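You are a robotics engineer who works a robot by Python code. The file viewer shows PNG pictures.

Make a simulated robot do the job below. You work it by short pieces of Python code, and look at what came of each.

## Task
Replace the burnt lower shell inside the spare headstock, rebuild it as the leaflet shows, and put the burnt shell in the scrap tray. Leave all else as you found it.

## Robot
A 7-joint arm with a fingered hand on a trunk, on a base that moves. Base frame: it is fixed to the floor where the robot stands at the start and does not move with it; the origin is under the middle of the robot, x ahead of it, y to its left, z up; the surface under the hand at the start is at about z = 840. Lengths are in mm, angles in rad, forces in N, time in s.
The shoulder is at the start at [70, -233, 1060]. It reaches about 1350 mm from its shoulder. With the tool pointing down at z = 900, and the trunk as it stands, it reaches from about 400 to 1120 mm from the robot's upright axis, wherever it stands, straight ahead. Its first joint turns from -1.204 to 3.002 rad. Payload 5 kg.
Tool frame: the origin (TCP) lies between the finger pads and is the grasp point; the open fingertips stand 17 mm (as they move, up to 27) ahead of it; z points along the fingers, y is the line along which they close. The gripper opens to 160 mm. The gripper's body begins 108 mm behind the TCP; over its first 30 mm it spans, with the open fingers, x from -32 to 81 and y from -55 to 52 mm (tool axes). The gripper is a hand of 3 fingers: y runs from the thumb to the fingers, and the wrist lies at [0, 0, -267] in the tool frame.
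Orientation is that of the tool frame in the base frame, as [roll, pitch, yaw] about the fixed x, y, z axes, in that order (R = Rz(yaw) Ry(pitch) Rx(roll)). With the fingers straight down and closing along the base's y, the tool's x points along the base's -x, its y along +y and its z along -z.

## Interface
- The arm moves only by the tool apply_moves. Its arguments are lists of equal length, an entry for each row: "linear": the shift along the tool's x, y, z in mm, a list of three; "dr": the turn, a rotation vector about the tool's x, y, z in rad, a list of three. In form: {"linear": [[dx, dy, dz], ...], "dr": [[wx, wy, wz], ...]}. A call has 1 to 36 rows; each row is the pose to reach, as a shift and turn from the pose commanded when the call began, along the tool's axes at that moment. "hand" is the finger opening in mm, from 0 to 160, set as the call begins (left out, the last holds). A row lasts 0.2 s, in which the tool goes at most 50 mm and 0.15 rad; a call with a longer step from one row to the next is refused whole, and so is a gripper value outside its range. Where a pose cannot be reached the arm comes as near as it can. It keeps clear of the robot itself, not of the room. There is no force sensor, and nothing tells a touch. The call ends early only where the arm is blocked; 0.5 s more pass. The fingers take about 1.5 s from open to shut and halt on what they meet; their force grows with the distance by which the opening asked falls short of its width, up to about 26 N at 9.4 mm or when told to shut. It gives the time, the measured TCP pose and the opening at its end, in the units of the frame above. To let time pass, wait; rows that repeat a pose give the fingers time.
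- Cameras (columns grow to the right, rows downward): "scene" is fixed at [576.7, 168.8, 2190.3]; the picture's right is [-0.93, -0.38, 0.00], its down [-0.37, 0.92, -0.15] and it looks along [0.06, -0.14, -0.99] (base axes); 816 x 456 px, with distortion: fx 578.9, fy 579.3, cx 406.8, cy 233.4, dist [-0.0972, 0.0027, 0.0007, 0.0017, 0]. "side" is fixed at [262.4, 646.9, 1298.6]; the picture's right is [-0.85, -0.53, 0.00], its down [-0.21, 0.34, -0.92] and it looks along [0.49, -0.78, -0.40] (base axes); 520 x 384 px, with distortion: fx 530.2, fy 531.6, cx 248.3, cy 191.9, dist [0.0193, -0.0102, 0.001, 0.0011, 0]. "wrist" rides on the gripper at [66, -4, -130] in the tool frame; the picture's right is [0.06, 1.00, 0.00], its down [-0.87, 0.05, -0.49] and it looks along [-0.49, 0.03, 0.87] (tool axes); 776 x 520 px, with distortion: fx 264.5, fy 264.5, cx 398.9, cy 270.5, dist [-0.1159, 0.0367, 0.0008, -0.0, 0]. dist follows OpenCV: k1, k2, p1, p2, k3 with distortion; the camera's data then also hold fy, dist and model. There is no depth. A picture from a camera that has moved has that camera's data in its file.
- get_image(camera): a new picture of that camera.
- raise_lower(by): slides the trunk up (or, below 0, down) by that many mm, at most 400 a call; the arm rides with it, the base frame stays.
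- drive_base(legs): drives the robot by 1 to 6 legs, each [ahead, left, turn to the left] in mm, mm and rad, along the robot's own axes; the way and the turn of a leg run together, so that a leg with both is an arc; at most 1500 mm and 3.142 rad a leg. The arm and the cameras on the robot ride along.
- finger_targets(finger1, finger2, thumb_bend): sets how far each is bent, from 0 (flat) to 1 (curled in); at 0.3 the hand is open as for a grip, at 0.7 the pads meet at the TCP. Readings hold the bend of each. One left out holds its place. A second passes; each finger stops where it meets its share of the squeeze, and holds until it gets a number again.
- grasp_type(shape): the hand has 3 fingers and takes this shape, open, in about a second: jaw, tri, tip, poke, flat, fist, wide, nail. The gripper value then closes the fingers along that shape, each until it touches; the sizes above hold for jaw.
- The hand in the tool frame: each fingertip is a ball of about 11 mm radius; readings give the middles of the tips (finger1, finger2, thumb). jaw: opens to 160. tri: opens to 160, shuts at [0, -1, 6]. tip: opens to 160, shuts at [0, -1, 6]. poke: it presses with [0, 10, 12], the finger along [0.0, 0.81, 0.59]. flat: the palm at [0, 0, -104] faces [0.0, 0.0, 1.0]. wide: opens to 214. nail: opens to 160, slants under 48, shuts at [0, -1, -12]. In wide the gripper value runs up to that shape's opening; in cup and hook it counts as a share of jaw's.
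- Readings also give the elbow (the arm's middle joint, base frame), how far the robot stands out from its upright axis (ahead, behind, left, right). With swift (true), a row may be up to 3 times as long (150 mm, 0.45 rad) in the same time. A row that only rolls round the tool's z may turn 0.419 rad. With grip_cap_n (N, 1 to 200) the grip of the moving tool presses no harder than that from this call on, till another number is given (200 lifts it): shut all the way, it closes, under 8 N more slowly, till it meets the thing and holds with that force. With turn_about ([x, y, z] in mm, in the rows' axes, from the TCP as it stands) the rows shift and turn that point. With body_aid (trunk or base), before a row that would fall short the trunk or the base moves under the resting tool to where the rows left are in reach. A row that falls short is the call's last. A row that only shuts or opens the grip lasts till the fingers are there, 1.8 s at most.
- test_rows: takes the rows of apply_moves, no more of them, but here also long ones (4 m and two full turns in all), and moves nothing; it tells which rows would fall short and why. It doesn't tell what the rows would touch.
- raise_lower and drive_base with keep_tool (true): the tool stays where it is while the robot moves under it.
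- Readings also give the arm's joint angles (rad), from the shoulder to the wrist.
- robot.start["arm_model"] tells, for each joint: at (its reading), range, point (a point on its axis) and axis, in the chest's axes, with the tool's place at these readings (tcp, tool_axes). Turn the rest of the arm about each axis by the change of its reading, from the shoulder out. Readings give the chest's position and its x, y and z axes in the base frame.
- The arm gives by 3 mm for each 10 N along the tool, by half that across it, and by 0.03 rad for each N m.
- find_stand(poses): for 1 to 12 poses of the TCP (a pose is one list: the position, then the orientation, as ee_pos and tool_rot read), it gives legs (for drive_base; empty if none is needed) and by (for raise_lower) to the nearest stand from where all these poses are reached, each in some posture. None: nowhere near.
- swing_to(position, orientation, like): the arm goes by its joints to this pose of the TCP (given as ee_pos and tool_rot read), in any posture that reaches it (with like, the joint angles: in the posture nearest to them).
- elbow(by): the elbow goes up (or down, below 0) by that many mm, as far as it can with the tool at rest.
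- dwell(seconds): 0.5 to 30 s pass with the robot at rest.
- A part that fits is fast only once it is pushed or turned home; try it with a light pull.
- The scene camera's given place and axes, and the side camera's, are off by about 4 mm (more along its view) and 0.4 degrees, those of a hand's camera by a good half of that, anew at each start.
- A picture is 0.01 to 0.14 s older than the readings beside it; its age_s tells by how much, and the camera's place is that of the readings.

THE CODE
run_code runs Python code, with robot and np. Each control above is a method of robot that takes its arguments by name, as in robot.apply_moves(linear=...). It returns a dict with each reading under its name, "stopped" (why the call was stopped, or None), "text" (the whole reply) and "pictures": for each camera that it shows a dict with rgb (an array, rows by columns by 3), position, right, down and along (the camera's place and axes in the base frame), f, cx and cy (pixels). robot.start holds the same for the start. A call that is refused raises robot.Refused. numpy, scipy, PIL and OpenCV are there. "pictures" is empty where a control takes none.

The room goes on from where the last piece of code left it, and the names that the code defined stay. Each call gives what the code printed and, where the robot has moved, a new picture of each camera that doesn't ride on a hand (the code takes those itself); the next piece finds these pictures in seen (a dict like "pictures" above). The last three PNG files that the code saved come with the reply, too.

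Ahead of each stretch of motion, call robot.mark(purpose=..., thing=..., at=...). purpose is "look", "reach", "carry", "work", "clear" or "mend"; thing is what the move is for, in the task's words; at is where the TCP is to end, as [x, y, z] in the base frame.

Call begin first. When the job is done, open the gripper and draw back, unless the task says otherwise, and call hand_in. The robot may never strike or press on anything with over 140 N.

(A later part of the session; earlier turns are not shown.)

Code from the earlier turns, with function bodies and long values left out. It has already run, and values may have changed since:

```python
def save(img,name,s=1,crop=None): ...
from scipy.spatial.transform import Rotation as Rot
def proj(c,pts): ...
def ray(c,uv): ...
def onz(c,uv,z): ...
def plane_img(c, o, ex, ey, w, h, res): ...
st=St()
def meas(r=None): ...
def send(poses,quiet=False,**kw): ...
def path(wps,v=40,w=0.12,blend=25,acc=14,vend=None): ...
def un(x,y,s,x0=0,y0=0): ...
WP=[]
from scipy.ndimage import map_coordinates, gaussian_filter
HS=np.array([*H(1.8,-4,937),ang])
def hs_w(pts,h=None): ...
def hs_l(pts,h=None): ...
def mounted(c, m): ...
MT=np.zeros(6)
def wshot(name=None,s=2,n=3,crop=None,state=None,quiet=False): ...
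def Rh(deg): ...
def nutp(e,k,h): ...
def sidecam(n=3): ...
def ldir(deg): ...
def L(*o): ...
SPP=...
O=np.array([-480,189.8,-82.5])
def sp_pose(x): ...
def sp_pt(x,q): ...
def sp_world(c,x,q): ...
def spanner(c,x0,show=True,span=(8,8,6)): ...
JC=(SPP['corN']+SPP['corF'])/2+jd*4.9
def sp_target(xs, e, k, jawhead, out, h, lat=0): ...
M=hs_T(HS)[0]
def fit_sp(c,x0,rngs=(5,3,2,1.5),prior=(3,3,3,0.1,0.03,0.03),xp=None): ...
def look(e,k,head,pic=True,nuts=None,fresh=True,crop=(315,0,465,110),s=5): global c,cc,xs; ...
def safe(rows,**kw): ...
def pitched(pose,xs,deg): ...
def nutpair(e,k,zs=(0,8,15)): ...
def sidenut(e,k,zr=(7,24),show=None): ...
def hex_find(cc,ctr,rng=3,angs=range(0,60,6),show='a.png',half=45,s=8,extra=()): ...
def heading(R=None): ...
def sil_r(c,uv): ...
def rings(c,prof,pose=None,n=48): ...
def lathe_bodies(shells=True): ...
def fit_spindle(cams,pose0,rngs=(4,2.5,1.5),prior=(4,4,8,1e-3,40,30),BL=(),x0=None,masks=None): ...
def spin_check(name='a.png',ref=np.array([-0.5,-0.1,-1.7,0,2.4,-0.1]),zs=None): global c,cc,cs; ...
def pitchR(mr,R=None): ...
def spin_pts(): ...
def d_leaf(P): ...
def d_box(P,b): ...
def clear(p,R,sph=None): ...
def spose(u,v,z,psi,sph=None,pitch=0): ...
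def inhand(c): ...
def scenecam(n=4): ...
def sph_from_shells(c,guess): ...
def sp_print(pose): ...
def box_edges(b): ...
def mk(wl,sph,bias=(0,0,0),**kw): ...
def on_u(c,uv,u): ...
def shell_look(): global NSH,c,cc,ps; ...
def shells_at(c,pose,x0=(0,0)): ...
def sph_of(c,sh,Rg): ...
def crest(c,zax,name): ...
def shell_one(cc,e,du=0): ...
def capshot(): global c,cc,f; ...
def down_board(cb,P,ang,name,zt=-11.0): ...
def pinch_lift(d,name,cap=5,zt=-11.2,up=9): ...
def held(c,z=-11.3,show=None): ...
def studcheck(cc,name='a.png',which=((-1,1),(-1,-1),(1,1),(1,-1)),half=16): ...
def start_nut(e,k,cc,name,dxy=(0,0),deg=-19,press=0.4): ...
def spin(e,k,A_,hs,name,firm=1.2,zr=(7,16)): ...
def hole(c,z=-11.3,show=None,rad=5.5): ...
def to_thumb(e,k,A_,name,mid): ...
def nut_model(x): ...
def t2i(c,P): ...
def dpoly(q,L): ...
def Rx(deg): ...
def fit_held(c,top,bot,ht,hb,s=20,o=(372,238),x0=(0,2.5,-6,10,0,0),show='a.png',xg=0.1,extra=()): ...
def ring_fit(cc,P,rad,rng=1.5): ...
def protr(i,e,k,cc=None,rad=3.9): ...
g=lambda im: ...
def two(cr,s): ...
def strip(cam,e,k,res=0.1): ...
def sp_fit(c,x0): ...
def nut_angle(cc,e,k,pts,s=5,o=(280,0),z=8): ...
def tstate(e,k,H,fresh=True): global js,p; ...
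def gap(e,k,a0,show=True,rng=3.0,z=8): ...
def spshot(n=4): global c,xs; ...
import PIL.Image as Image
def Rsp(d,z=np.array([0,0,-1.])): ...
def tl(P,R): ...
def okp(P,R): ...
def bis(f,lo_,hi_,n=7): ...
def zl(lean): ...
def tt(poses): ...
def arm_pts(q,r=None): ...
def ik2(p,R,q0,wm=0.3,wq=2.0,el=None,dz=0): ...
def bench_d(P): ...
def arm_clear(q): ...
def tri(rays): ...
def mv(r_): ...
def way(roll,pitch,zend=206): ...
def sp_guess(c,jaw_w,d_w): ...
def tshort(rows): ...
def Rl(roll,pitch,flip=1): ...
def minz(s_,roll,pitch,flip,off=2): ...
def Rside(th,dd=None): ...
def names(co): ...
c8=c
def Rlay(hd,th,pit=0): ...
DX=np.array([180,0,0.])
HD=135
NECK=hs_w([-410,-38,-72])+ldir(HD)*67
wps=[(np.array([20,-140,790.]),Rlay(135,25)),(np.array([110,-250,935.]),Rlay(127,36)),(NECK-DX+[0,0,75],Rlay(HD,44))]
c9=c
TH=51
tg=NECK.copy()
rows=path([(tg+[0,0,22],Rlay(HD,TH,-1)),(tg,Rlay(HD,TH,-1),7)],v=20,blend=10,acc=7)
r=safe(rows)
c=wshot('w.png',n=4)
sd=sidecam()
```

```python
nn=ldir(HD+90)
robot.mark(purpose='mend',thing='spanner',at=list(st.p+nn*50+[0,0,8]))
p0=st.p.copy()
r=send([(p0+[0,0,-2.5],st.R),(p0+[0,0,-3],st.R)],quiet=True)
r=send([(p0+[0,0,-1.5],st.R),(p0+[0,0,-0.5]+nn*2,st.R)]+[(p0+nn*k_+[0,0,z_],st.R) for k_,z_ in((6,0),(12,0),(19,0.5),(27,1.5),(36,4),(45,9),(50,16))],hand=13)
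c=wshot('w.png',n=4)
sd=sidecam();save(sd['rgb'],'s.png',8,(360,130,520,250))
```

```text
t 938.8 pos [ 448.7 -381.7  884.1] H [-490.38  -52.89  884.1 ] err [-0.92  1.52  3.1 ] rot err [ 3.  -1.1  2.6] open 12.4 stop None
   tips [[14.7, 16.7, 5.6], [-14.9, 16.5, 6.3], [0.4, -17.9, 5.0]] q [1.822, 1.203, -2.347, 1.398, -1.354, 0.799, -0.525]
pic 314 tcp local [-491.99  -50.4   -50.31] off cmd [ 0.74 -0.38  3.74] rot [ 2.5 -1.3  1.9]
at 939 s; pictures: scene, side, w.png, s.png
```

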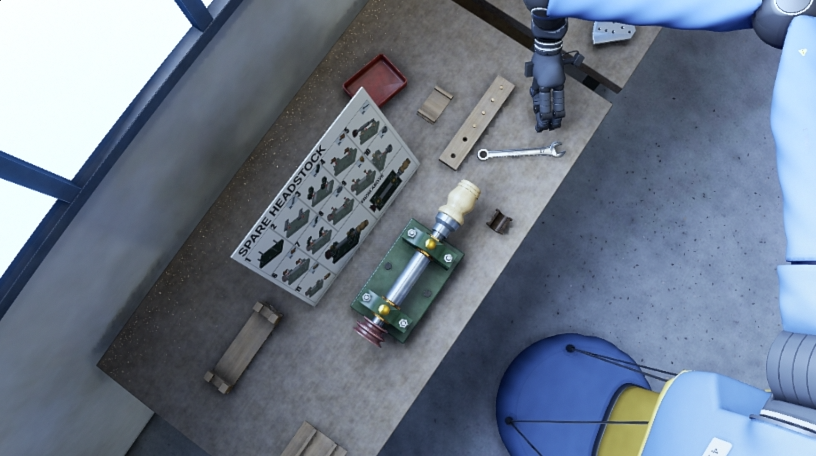

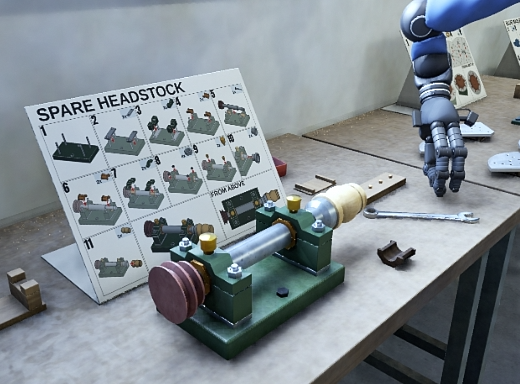

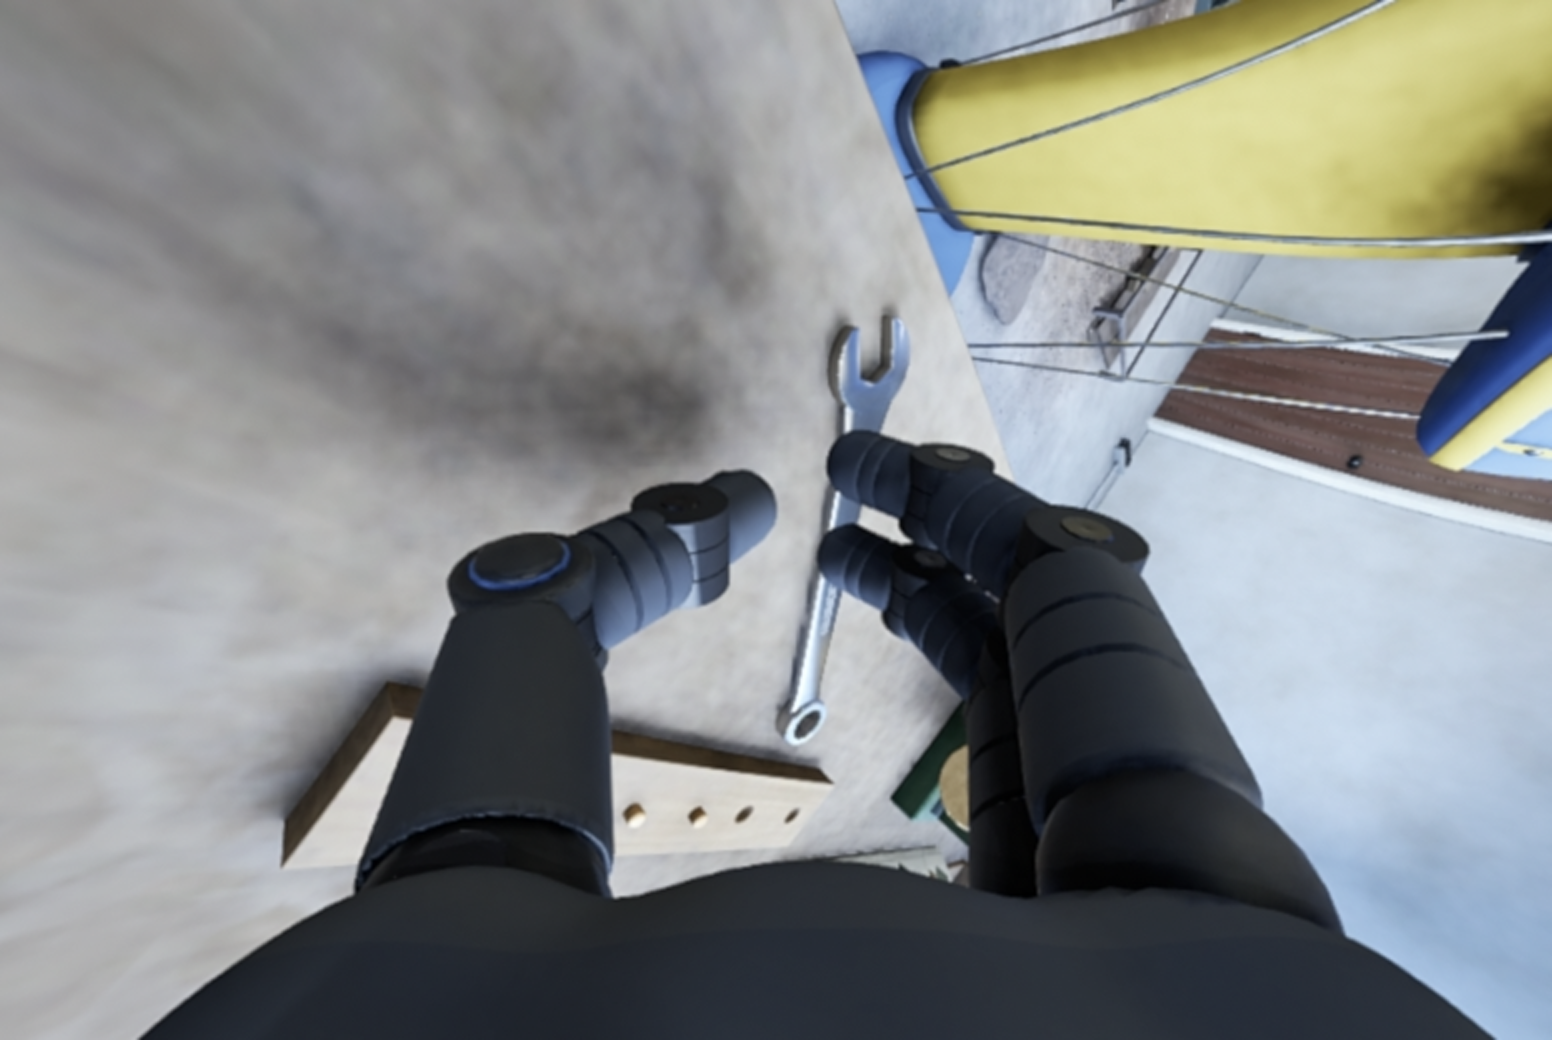

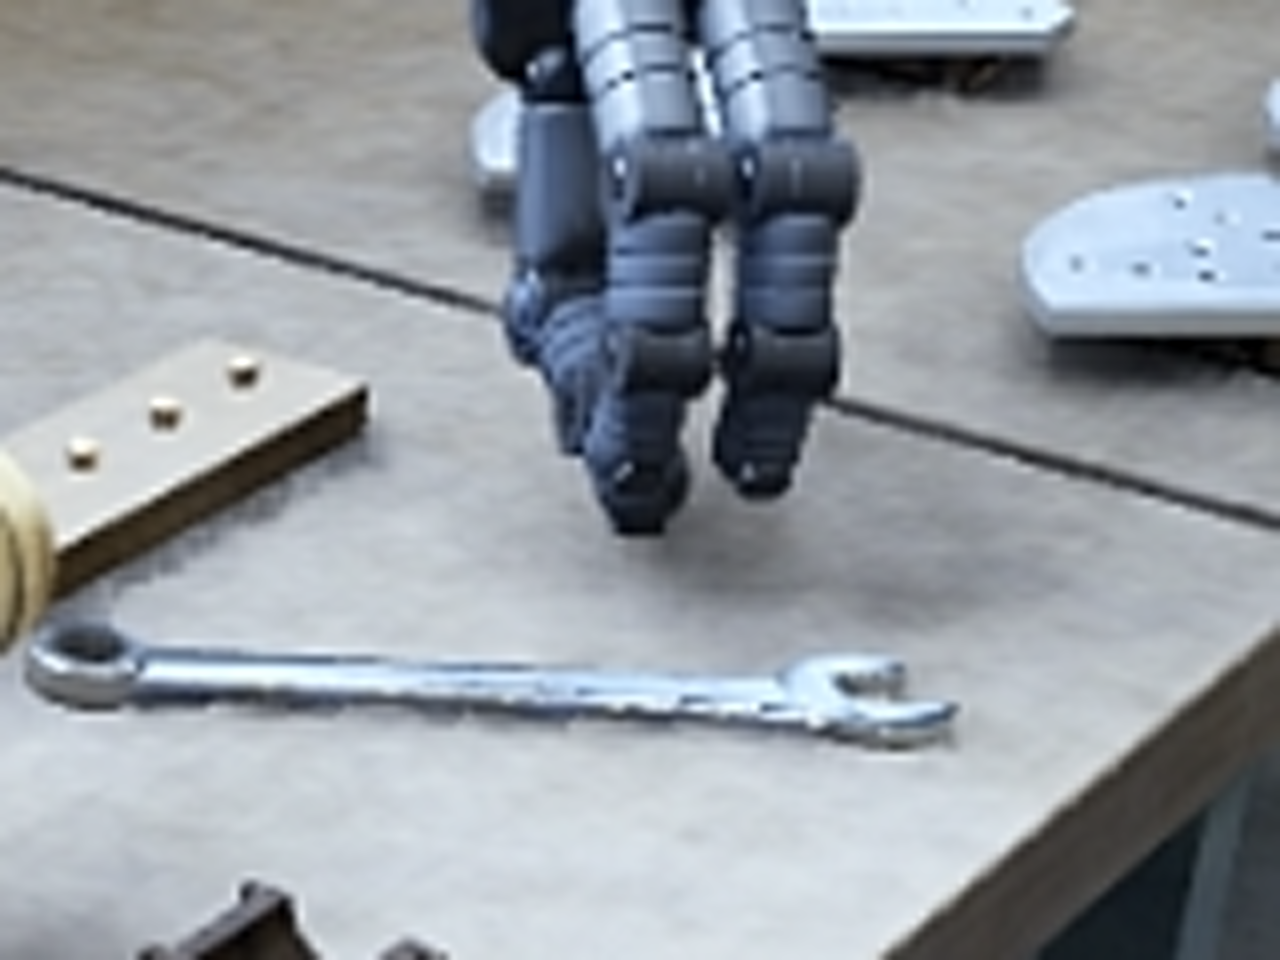

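```python
for i,(p_,R2,r_) in enumerate(st.log):
    l=hs_l(p_)
    if r_.get('shape')=='nail' and -5<l[2]<25 and 5<r_['opening']<16 and r_['t']<900:
        pe,Re=meas(r_);e_=R2.T@(pe-p_);ye=np.degrees(Rot.from_matrix(Re@R2.T).as_rotvec()[2])
        jw_=hs_l(p_+R2@np.array([96,-3,0]))
        nut=min(((np.hypot(jw_[0]-e*85,jw_[1]-k*48),e,k) for e in(-1,1) for k in(-1,1)))
        if nut[0]<12: print(i,r_['t'],'nut',nut[1:],round(nut[0],1),'A %.1f'%(heading(R2) if callable(heading) else 0),'z %.1f'%l[2],'err',np.round(e_,1),'yaw %.2f'%ye,r_['opening'],[t[1] for t in r_['fingertips']])
```

```text
43 93.5 nut (-1, -1) 5.8 A 103.6 z 5.5 err [-0.5 -0.1  1.2] yaw 0.32 6.4 [13.7, 14.0, -17.3]
44 95.0 nut (-1, -1) 5.3 A 118.6 z 5.5 err [-2.8  0.6  1.4] yaw 0.05 5.9 [12.9, 13.0, -17.3]
45 99.0 nut (-1, -1) 5.2 A -136.4 z 6.0 err [-3.6  0.4  2.1] yaw 0.70 6.2 [12.9, 13.0, -17.3]
48 106.0 nut (1, -1) 6.1 A 163.3 z 5.4 err [0.3 1.2 1.4] yaw -0.01 5.2 [13.9, 14.3, -17.3]
49 109.0 nut (1, -1) 5.5 A -135.7 z 5.4 err [-2.   0.6  1.3] yaw 0.53 5.6 [12.4, 14.3, -17.3]
52 118.3 nut (1, 1) 3.6 A 44.2 z 5.1 err [-2.1 -0.6  2. ] yaw -0.02 5.5 [13.8, 14.3, -17.3]
53 120.8 nut (1, 1) 2.6 A 82.2 z 5.1 err [-2.1 -0.4  0.4] yaw -0.38 5.6 [13.8, 14.3, -17.3]
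56 127.1 nut (-1, 1) 2.6 A 44.7 z 14.2 err [-2.1  0.1 -0. ] yaw 0.03 5.8 [13.8, 14.3, -17.3]
57 129.4 nut (-1, 1) 2.4 A 84.7 z 14.8 err [-1.8  0.4  0.8] yaw 0.09 6.1 [13.8, 13.5, -17.3]
324 844.0 nut (-1, -1) 6.6 A 127.1 z 15.7 err [0.1 0.8 2. ] yaw -0.03 5.6 [14.1, 13.5, -18.1]
325 845.2 nut (-1, -1) 3.1 A 127.5 z 17.3 err [0.3 0.3 0.2] yaw -0.21 5.6 [14.1, 13.5, -18.1]
326 847.1 nut (-1, -1) 3.6 A 107.5 z 16.3 err [ 0.3 -0.9  0.2] yaw -0.20 5.7 [14.1, 13.5, -18.1]
327 848.3 nut (-1, -1) 3.6 A 100.5 z 16.3 err [-0.8  0.8  1.3] yaw 0.11 5.7 [14.1, 13.5, -18.1]
328 849.6 nut (-1, -1) 3.6 A 90.5 z 16.3 err [0.5 1.5 1.5] yaw 0.24 5.9 [15.0, 13.5, -18.1]
329 850.9 nut (-1, -1) 3.7 A 83.5 z 16.3 err [0.6 0.1 0.8] yaw -0.06 6.0 [16.0, 15.4, -17.4]
at 939 s; pictures: none, as the robot has not moved
```

```python
for i in(299,300,301):
    cw=mounted(WP[i],MT)
    for e,k in((-1,-1),(1,-1),(1,1)):
        uv=proj(cw,[nutp(e,k,8)])[0]
        if 0<uv[1]<500 and 0<uv[0]<776: 
            P,a_,s_=hex_find(cw,nutp(e,k,8),rng=3,show=None,angs=range(0,60,3));print(i,e,k,np.round(uv),round(a_,1),round(s_))
```

```text
299 -1 -1 [399.  10.] 42.2 26
299 1 -1 [146. 227.] 21.1 41
300 -1 -1 [399.  10.] 42.2 25
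300 1 -1 [146. 227.] 21.1 40
301 -1 -1 [388.   3.] 42.3 31
301 1 -1 [323. 318.] 37.4 31
301 1 1 [181. 290.] 24.3 46
at 939 s; pictures: none, as the robot has not moved
```

```python
sc2=scenecam(16)
ims=[]
for e,k in((-1,-1),(-1,1),(1,-1),(1,1)):
    best=[]
    P,a_,s_=hex_find(sc2,nutp(e,k,8),rng=3,show=None,angs=range(0,60,5)) if False else (nutp(e,k,8),0,0)
    im=plane_img(sc2,nutp(e,k,8)+M[:,0]*-18+M[:,1]*18,M[:,0],-M[:,1],36,36,0.1);ims.append(im)
save(np.concatenate(ims,1).astype(np.uint8),'t.png',1)
rows_=[]
for e,k in((-1,-1),(-1,1),(1,-1),(1,1)):
    pr=nutpair(e,k);rows_.append(np.concatenate(pr,0))
save(np.concatenate(rows_,1).astype(np.uint8),'s.png',1)
for e,k in((-1,-1),(-1,1),(1,-1),(1,1)): print(e,k,sidenut(e,k,zr=(7,10)))
```

```text
-1 -1 (np.float64(35.1), np.float64(7.92), np.float64(52.6))
-1 1 (np.float64(30.2), np.float64(8.61), np.float64(52.1))
1 -1 (np.float64(21.3), np.float64(8.9), np.float64(54.0))
1 1 (np.float64(43.9), np.float64(7.99), np.float64(60.2))
at 939 s; pictures: t.png, s.png
```

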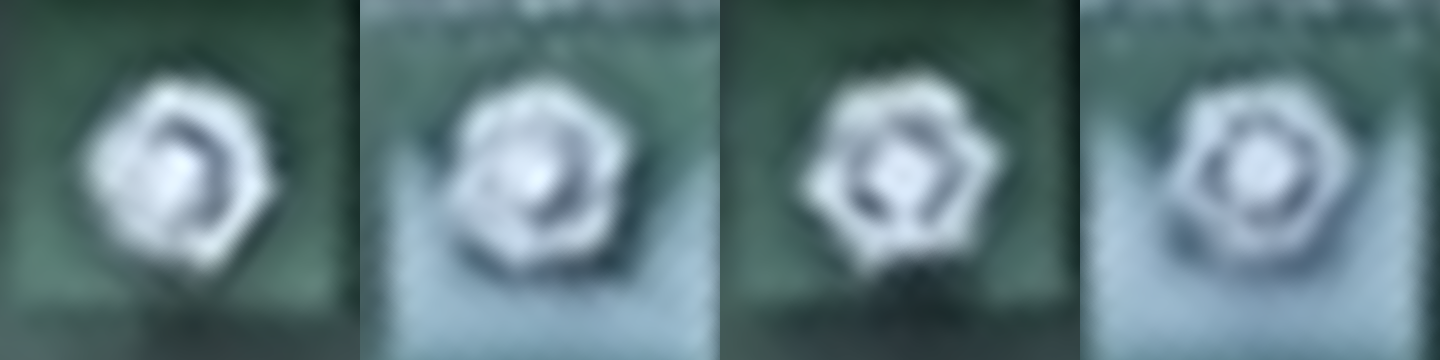

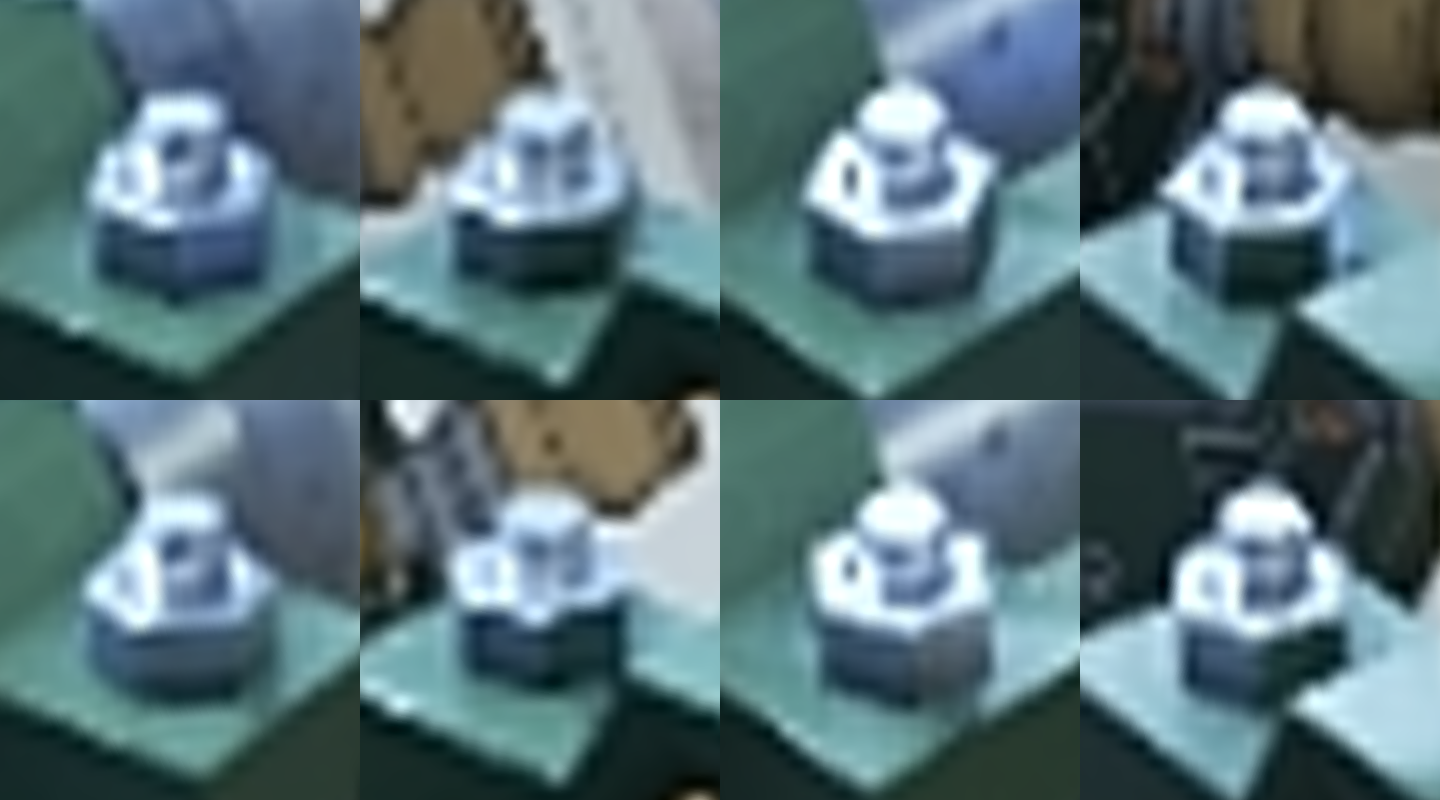

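```python
jw=onz(c,un(873,352,2),847);rw=onz(c,un(805,722,2),849);print(hs_l(jw),hs_l(rw),np.linalg.norm(jw-rw))
jw[2]=843.6
d=jw-rw;d[2]=0;d/=np.linalg.norm(d)
x0=sp_guess(c,jw,d)
c['sm']=[gaussian_filter(c['rgb'][...,k_].astype(float),0.5) for k_ in range(3)]
xg,uv,ln,md=fit_sp(c,x0,rngs=(3,2.5,2,1.5),prior=(3,3,3,0.02,0.02,0.03))
jw=sp_world(c,xg,O);d=c['R']@sp_pose(xg)[0][:,0];print(hs_l(jw),jw,d,md);d[2]=0;d/=np.linalg.norm(d)
Rg=Rsp(d);print('A',heading(Rg))
PG=jw-Rg@np.array([98,-5,0]);PG[2]=843
rows=path([(st.p+[0,0,35]+(PG-st.p)*[.4,.4,0],Rlay(HD,66)),(PG+[0,0,50],Rg)],v=30,blend=25)
robot.mark(purpose='mend',thing='spanner',at=list(PG))
r=safe(rows)
st.last=robot.grasp_type(shape='nail')
rows=path([(PG+[0,0,30],Rg)],v=8,acc=6)
r=send([(st.p,st.R)]*2+rows,hand=31,grip_cap_n=6)
c=wshot(n=5)
c['sm']=[gaussian_filter(c['rgb'][...,k_].astype(float),0.5) for k_ in range(3)]
x_=spanner(c,sp_guess(c,np.array([jw[0],jw[1],843.6]),d))
```

```text
[-472.9  -120.36  -88.05] [-350.9    21.58  -86.05] 187.17386062760758
[-469.32 -120.4   -90.71] [ 385.91 -345.25  844.34] [-0.88 -0.48  0.01] 0.1657556120278813
A 40.935658174649866
t 940.8 pos [ 467.3 -291.7  894.3] H [-398.5   -54.39  894.3 ] err [-2.32  2.34  1.3 ] rot err [-1.5  1.5  4.5] open 12.4 stop None
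   tips [[14.7, 16.7, 5.6], [-14.9, 16.5, 6.3], [0.4, -17.9, 5.0]] q [1.909, 1.297, -2.208, 2.014, -1.253, -0.056, 0.176]
t 946.0 pos [ 468.3 -293.1  875. ] H [-399.64  -53.11  875.  ] err [-1.32  0.94  2.  ] rot err [ 1.5 -1.5  2.5] open 31.8 stop None
   tips [[14.6, 25.9, -12.1], [-14.6, 25.6, -11.8], [0.9, -27.4, -13.6]] q [1.873, 1.288, -2.211, 1.998, -1.216, -0.073, 0.164]
pic 315 tcp local [-399.98  -49.19  -60.16] off cmd [1.35 0.45 1.89] rot [ 0.4 -3.1  3.4]
spanner in hand [97.12 -6.17 38.32] [-4.45 -0.42  1.59] md 0.32 n 322 shaft at x=0 [-0.01 -7.07 37.77]
at 946 s; pictures: scene, side, sp.png
```

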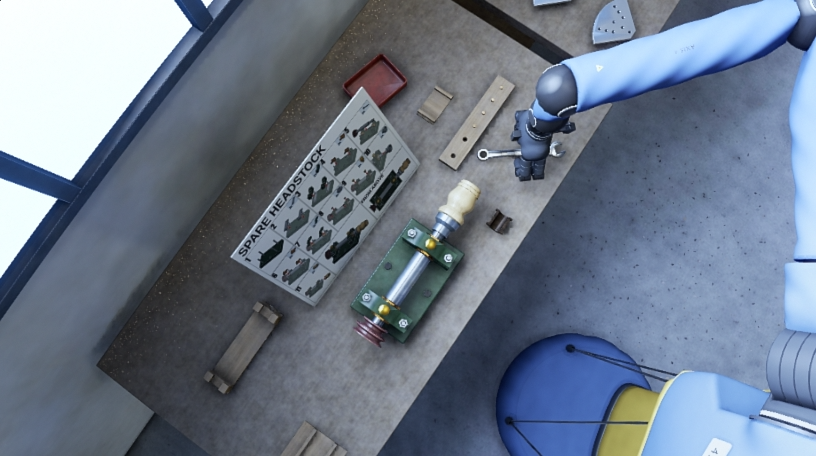

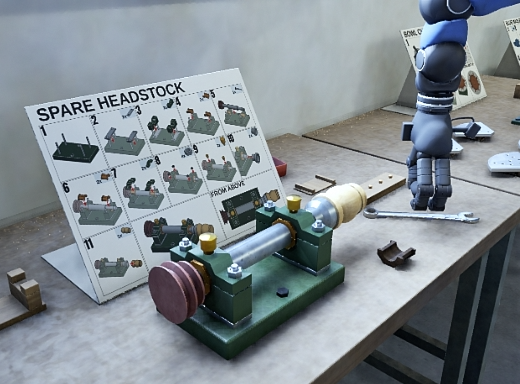

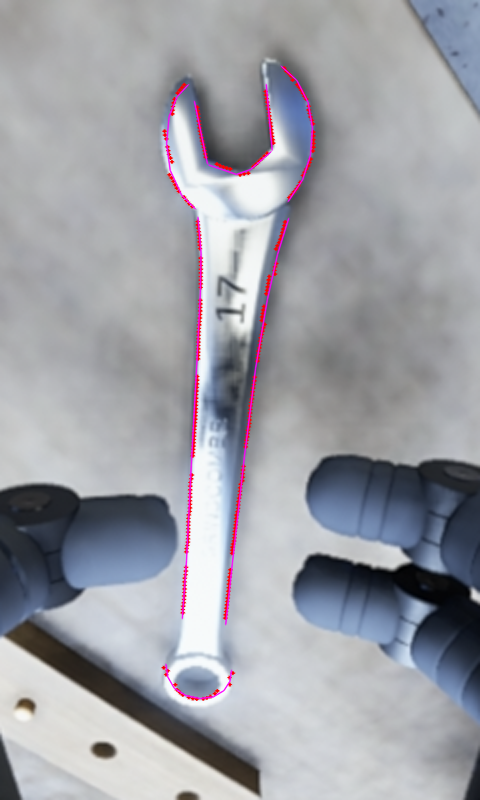

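```python
c15=c
Rg=st.R@Rot.from_euler('z',np.radians(2.0)).as_matrix()
P=st.p+st.R@np.array([0.5,-5.3,0]);P[2]=849.5
rows=path([(P+[0,0,8],Rg),(P,Rg)],v=9,acc=6,blend=4)
r=safe(rows)
c=wshot(n=5)
c['sm']=[gaussian_filter(c['rgb'][...,k_].astype(float),0.5) for k_ in range(3)]
x_=spanner(c,np.array([97,-4,12,0,0,-0.01]))
# bench height from texture shift between the two pictures
def ncc_z(ca,cb,ctr,half=25):
    best=[]
    for z in np.arange(830,848,0.5):
        o_=np.array([ctr[0]-half,ctr[1]-half,z]);ia=plane_img(ca,o_,np.array([1.,0,0]),np.array([0,1.,0]),2*half,2*half,0.5).astype(float).mean(2);ib=plane_img(cb,o_,np.array([1.,0,0]),np.array([0,1.,0]),2*half,2*half,0.5).astype(float).mean(2)
        ia=gaussian_filter(ia,1.5)-gaussian_filter(ia,7);ib=gaussian_filter(ib,1.5)-gaussian_filter(ib,7)
        best.append(((ia*ib).sum()/np.sqrt((ia**2).sum()*(ib**2).sum()),z))
    return max(best)
c14=mounted(WP[314],MT)
for off_ in([70,-70],[70,70],[40,-110],[50,110],[100,-50]):
    ctr=c['tcp']+c['R']@np.array(off_+[0]);print(off_,np.round(ncc_z(c15,c,ctr),2),np.round(ncc_z(c14,c,ctr),2))
```

```text
t 947.0 pos [ 470.5 -298.6  851.1] H [-404.53  -49.76  851.1 ] err [-1.21  0.33  1.6 ] rot err [-2.8 -0.3  2.4] open 31.8 stop None
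   tips [[14.6, 25.9, -12.1], [-14.6, 25.6, -11.8], [0.9, -27.4, -13.6]] q [1.733, 1.288, -2.114, 1.96, -1.199, -0.112, 0.173]
pic 316 tcp local [-405.62  -46.21  -83.16] off cmd [0.05 0.34 2.39] rot [-4.3 -0.6  2.5]
spanner in hand [96.12 -2.66  8.75] [-23.34   1.67   0.37] md 0.4 n 296 shaft at x=0 [ 0.03 -0.96 11.06]
[70, -70] [  0.65 842.5 ] [  0.21 840.  ]
[70, 70] [  0.88 842.5 ] [  0.06 842.  ]
[40, -110] [  0.75 832.5 ] [  0.17 839.5 ]
[50, 110] [  0.53 844.  ] [  0.08 841.  ]
[100, -50] [ -0.13 830.  ] [  0.22 841.5 ]
at 947 s; pictures: scene, side, sp.png
```

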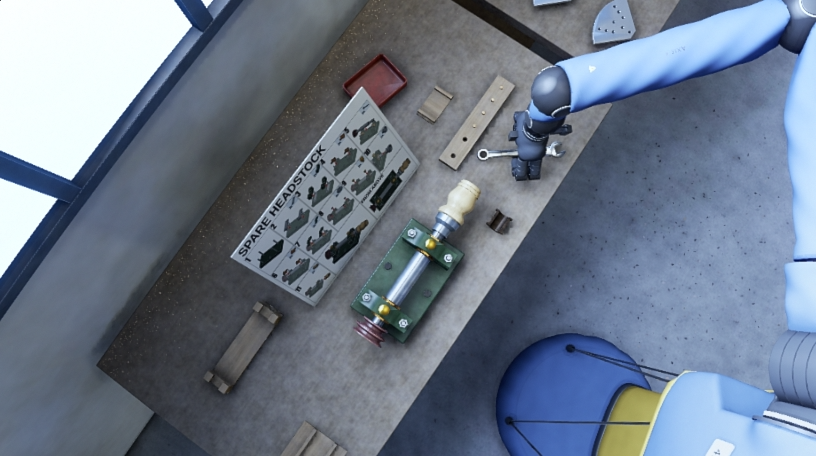

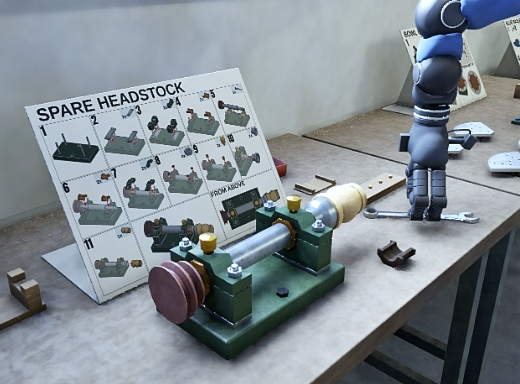

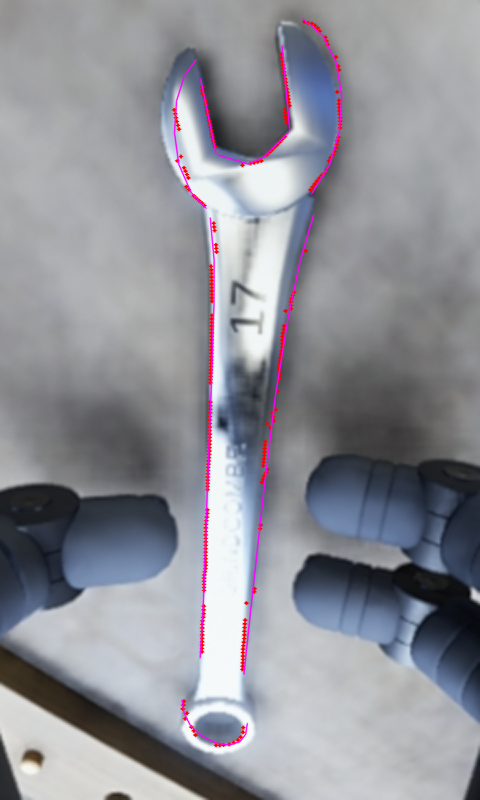

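```python
P=st.p.copy()+st.R@np.array([0,-0.5,0]);P[2]=838.8
rows=path([(P,st.R)],v=4.5,acc=4)
robot.mark(purpose='mend',thing='spanner',at=list(P))
r=send(rows)
print(st.last['ee_pos'])
r=send([(st.p,st.R)]*3,hand=0,grip_cap_n=5)
c=wshot(n=4)
x_=sp_fit(c,np.array([96.5,-4.5,-1,0.02,0,-0.01]))
```

```text
t 947.9 pos [ 471.4 -296.9  841.6] H [-402.67  -49.26  841.6 ] err [-0.53  2.48  2.8 ] rot err [-4.1 -2.1  2.4] open 31.8 stop None
   tips [[14.6, 25.9, -12.1], [-14.6, 25.6, -11.8], [0.9, -27.4, -13.6]] q [1.716, 1.283, -2.115, 1.953, -1.18, -0.12, 0.168]
[471.4, -296.9, 841.6]
t 949.7 pos [ 470.2 -297.7  841.3] H [-403.72  -50.25  841.3 ] err [-1.73  1.68  2.5 ] rot err [-4.1 -2.1  0.4] open 10.7 stop None
   tips [[15.4, 15.6, -12.5], [-14.6, 12.8, -12.1], [0.1, -18.7, -13.2]] q [1.716, 1.283, -2.115, 1.951, -1.18, -0.12, 0.168]
pic 317 tcp local [-404.92  -46.17  -92.25] off cmd [1.14 0.06 3.99] rot [-3.7 -1.9  2.3]
spanner in hand [97.3  -3.8   0.12] [ 1.95  0.39 -0.7 ] 0.43 308
at 950 s; pictures: scene, side, sp.png
```

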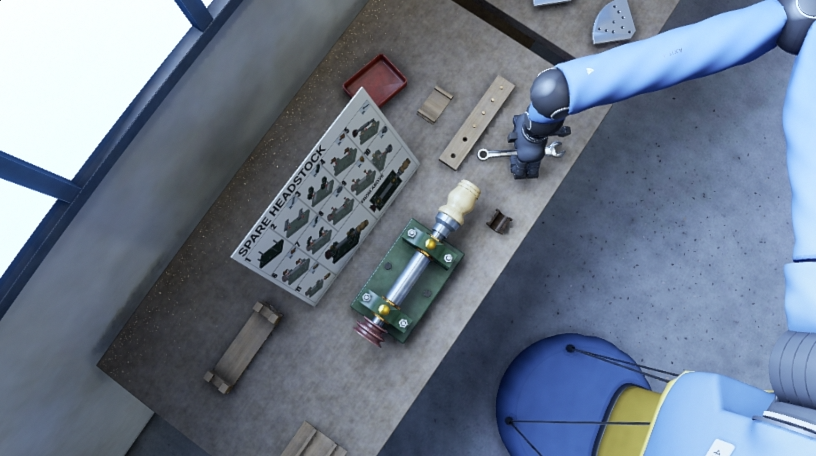

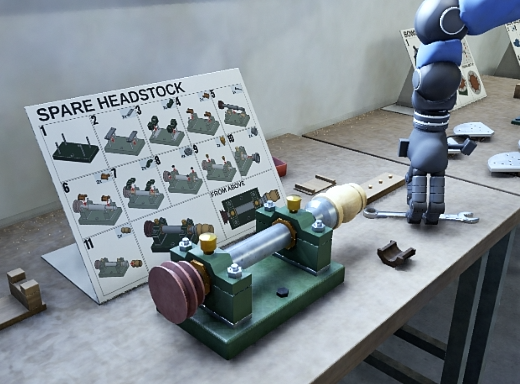

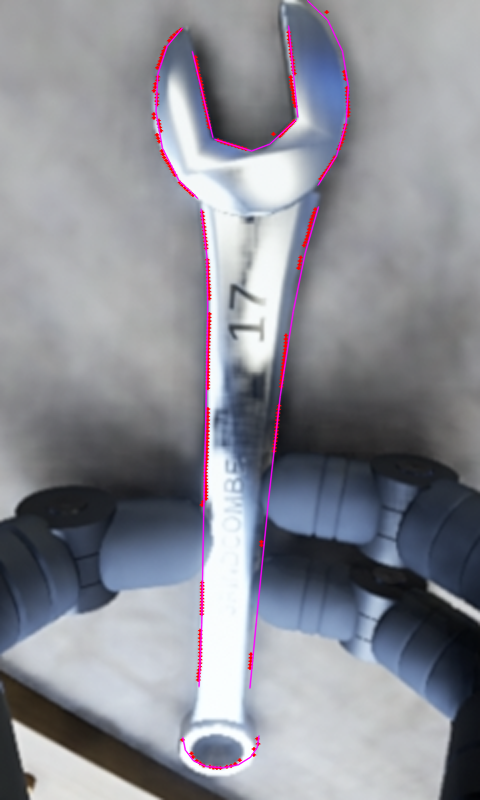

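```python
idx=[i for i in range(270,299) if abs(WP[i]['tips'][2][1]+18)<1.5]
print(idx,[WP[i]['tips'] for i in idx[:2]])
old=[i for i in range(20,70) if abs(WP[i]['tips'][2][1]+17.3)<1];print(old[:6])
save(np.concatenate([WP[i]['rgb'][190:400,340:460] for i in (old[1],idx[1],317)],1),'a.png',4)
```

```text
[287, 288, 289, 290, 291, 292, 293, 294, 295, 296, 297] [[[14.5, 13.8, -11.0], [-14.8, 13.3, -11.0], [0.7, -18.8, -12.9]], [[16.0, 13.7, -10.9], [-14.4, 13.0, -10.7], [0.0, -18.6, -12.0]]]
[34, 35, 36, 37, 38, 39]
at 950 s; pictures: a.png
```

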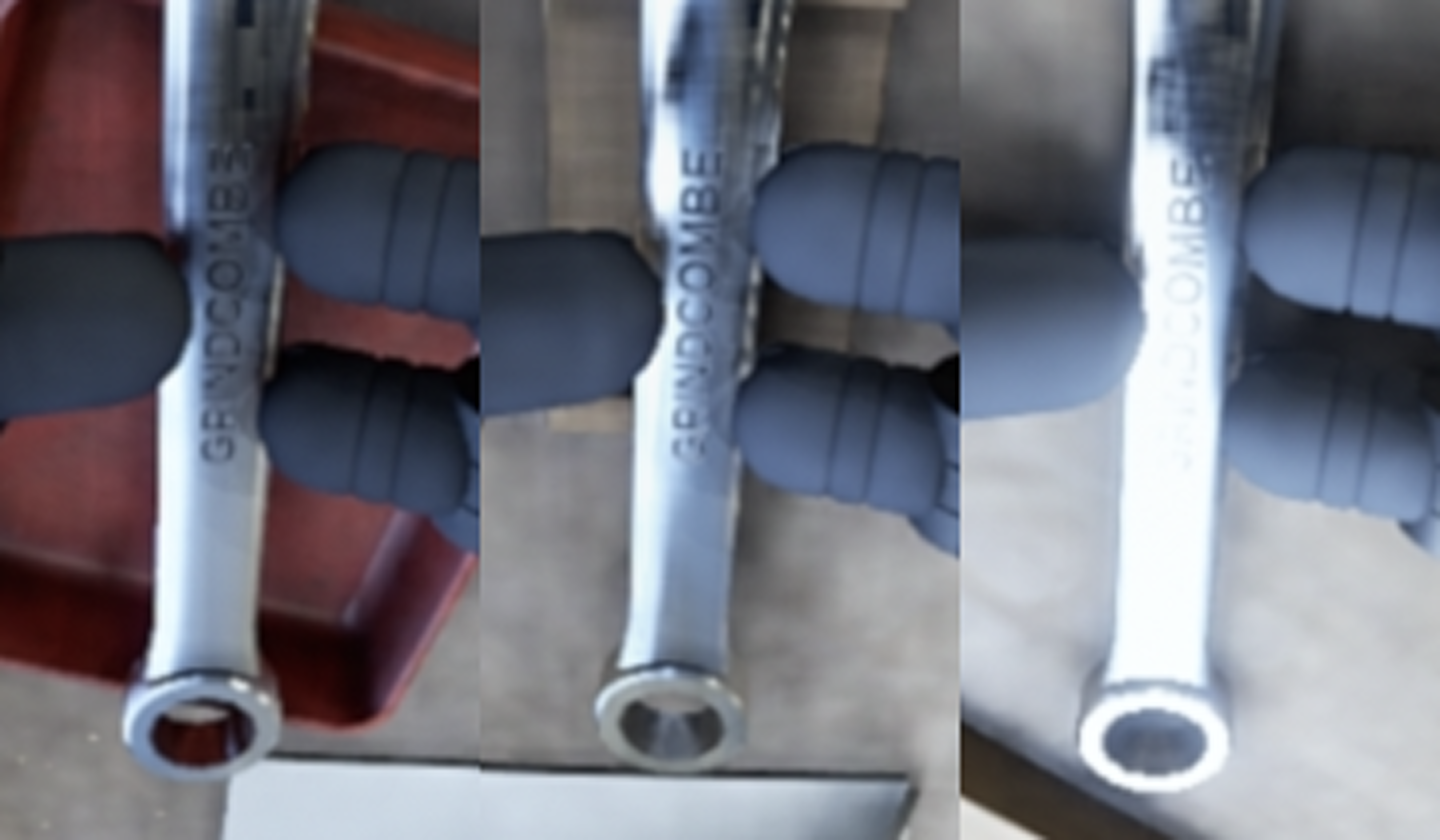

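```python
r=send([(st.p+[0,0,0.5],st.R)]*2,hand=0,grip_cap_n=15,quiet=True)
p0=st.p.copy()
robot.mark(purpose='mend',thing='spanner',at=list(p0+[0,0,30]))
r=send([(p0+[0,0,z_],st.R) for z_ in(0.5,1,3,7,14,22,28,30)],hand=0,grip_cap_n=200)
c=wshot(n=4)
xs=sp_fit(c,np.array([97.3,-4.5,0.5,0.03,0,-0.01]))
save(np.concatenate([WP[i]['rgb'][0:400,340:460] for i in (288,317,len(WP)-1)],1),'a.png',3)
```

```text
t 952.3 pos [ 471.4 -298.5  871.3] H [-404.24  -48.91  871.3 ] err [-0.53  0.88  2.  ] rot err [-2.3 -3.4  3.4] open 6.2 stop None
   tips [[15.4, 13.6, -10.8], [-15.5, 12.8, -10.8], [1.0, -19.3, -12.2]] q [1.751, 1.304, -2.084, 1.976, -1.241, -0.099, 0.176]
pic 318 tcp local [-405.8   -45.35  -61.5 ] off cmd [0.26 0.88 4.25] rot [-5.6 -4.   4.2]
spanner in hand [97.11 -4.87  2.54] [ 2.73  0.09 -0.94] 0.48 331
at 952 s; pictures: scene, side, sp.png, a.png
```

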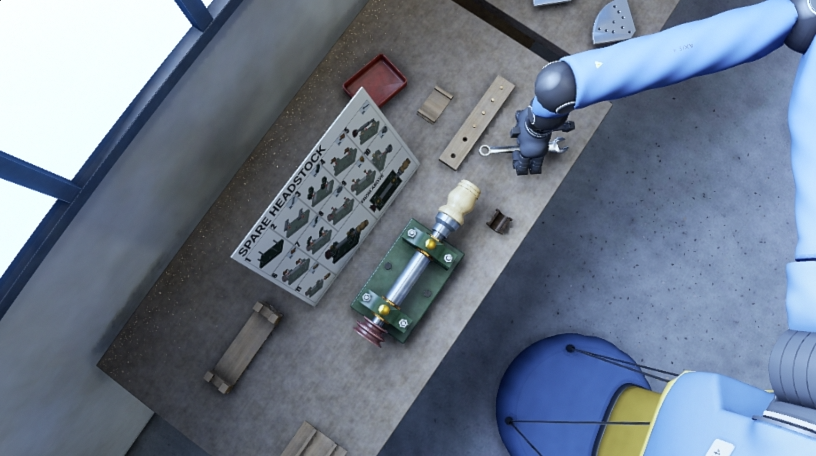

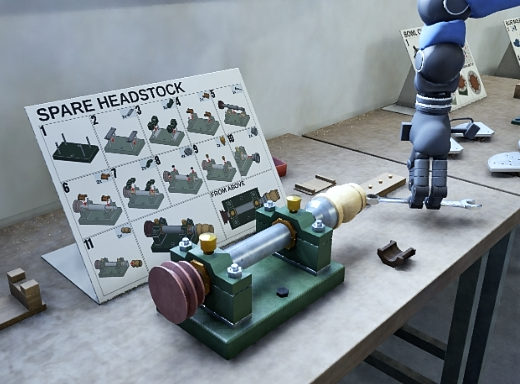

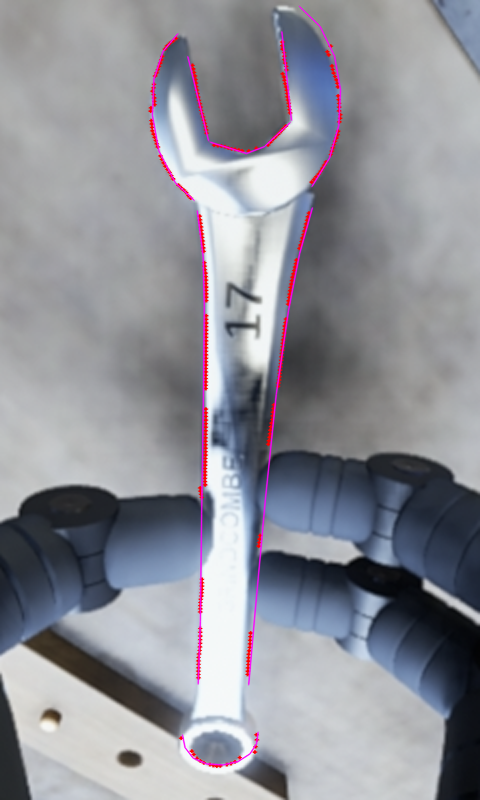

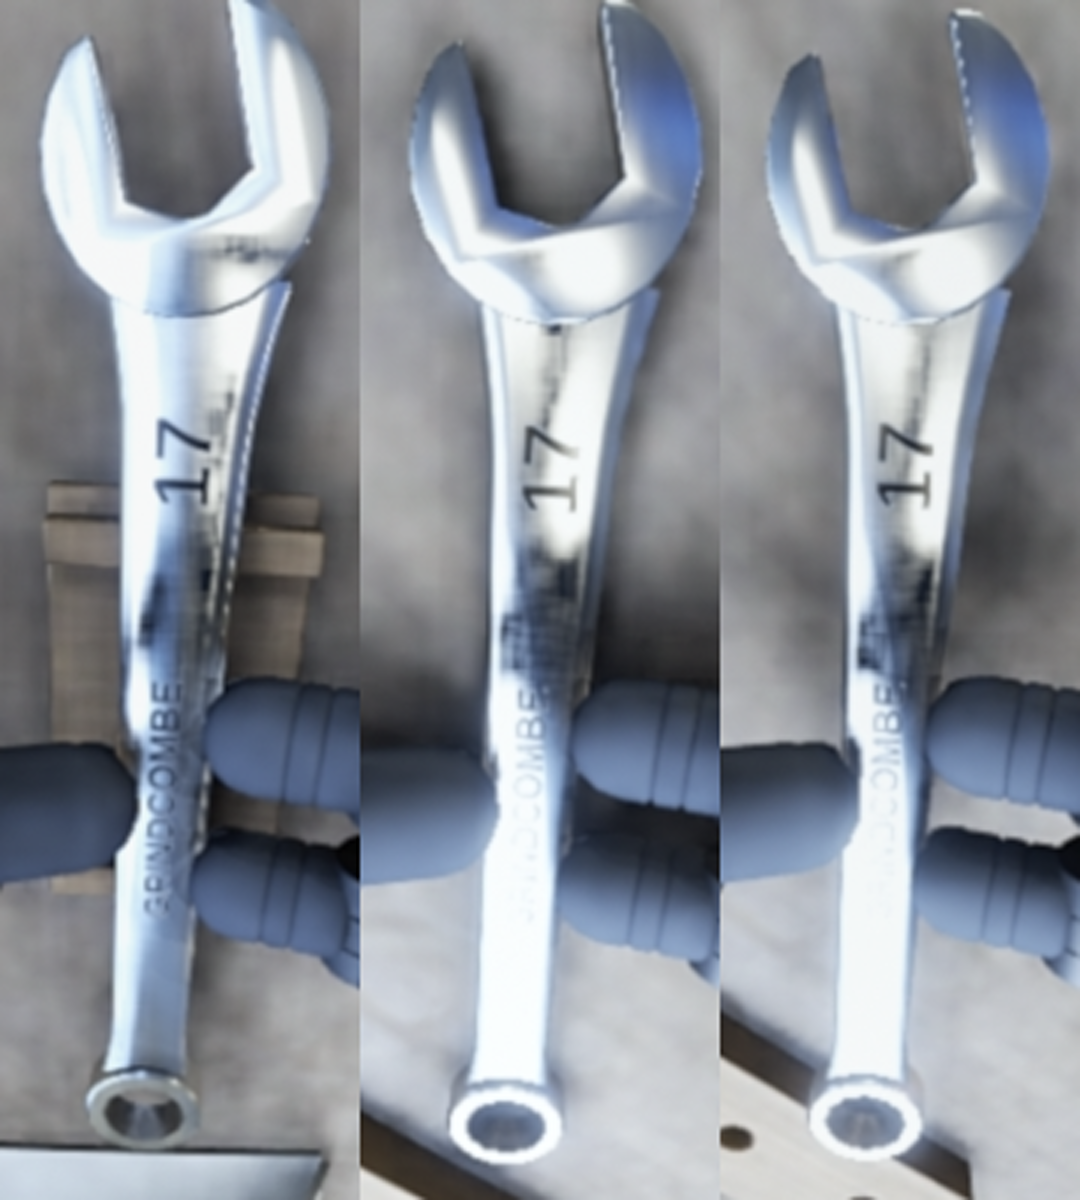

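```python
xs[2]=2.0
H=290
up=pitched(sp_target(xs,1,-1,H,22,50),xs,3)
print(hs_l(up[0]),heading(up[1]))
rows=path([(st.p+[0,0,40],st.R,20),(hs_w([-320,-60,50]),Rh(62)),(hs_w([-120,-90,62]),Rh(115)),(hs_w([30,-140,60]),Rh(165)),(up[0],up[1],25)],v=36,acc=7,blend=40,w=0.11)
mn=[min(hs_l(P+R2@sp_pt(xs,q_))[2] for q_ in(JC,SPP['ring'])) for P,R2 in rows]
print(len(rows),np.round(mn))
robot.mark(purpose='carry',thing='spanner to the near pulley-side cap nut',at=up[0].tolist())
r=safe(rows)
js,p=look(1,-1,H,crop=(280,0,520,140))
print('ee z',st.last['ee_pos'][2]-HS[2])
Image.open('a.png').save('b.png')
g=gap(1,-1,21)
```

```text
[  65.48 -164.75   57.62] -175.60854403953905
29 [-62. -49. -34. -17.   0.  20.  38.  48.  50.  51.  53.  54.  56.  57.  58.  59.  60.  59.  59.  59.  59.  58.  58.  57.  56.  54.  52.  51.  50.]
t 958.6 pos [455.2 187.4 994.5] H [  66.4  -170.82  994.5 ] err [-2.22  0.79  1.84] rot err [ 5.6 -3.4  2. ] open 4.8 stop None
   tips [[15.4, 13.6, -10.8], [-15.5, 12.8, -10.8], [0.2, -17.6, -11.5]] q [1.881, 0.443, -1.972, 2.187, -1.227, 0.134, -1.307]
spanner in hand [97.1  -5.34  2.84] [ 2.86  0.09 -0.72] 0.35 342
  fit: tcp shift [ 0.35  0.33 -1.26] rot [ 0.49 -2.33 -0.68] n 206 md 0.28
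jaw: out, lateral, height, angle [21.87  1.83 53.75 -0.18]
ee z 59.45407680614824
  nut flats 16.6 (score 41, off [-0.3 -0.1]) -> jaw heading wanted 286.6; out, lat, h, angle [22.19  0.62 54.79  3.24] ee z 59.5
at 959 s; pictures: scene, side, b.png, a.png
```

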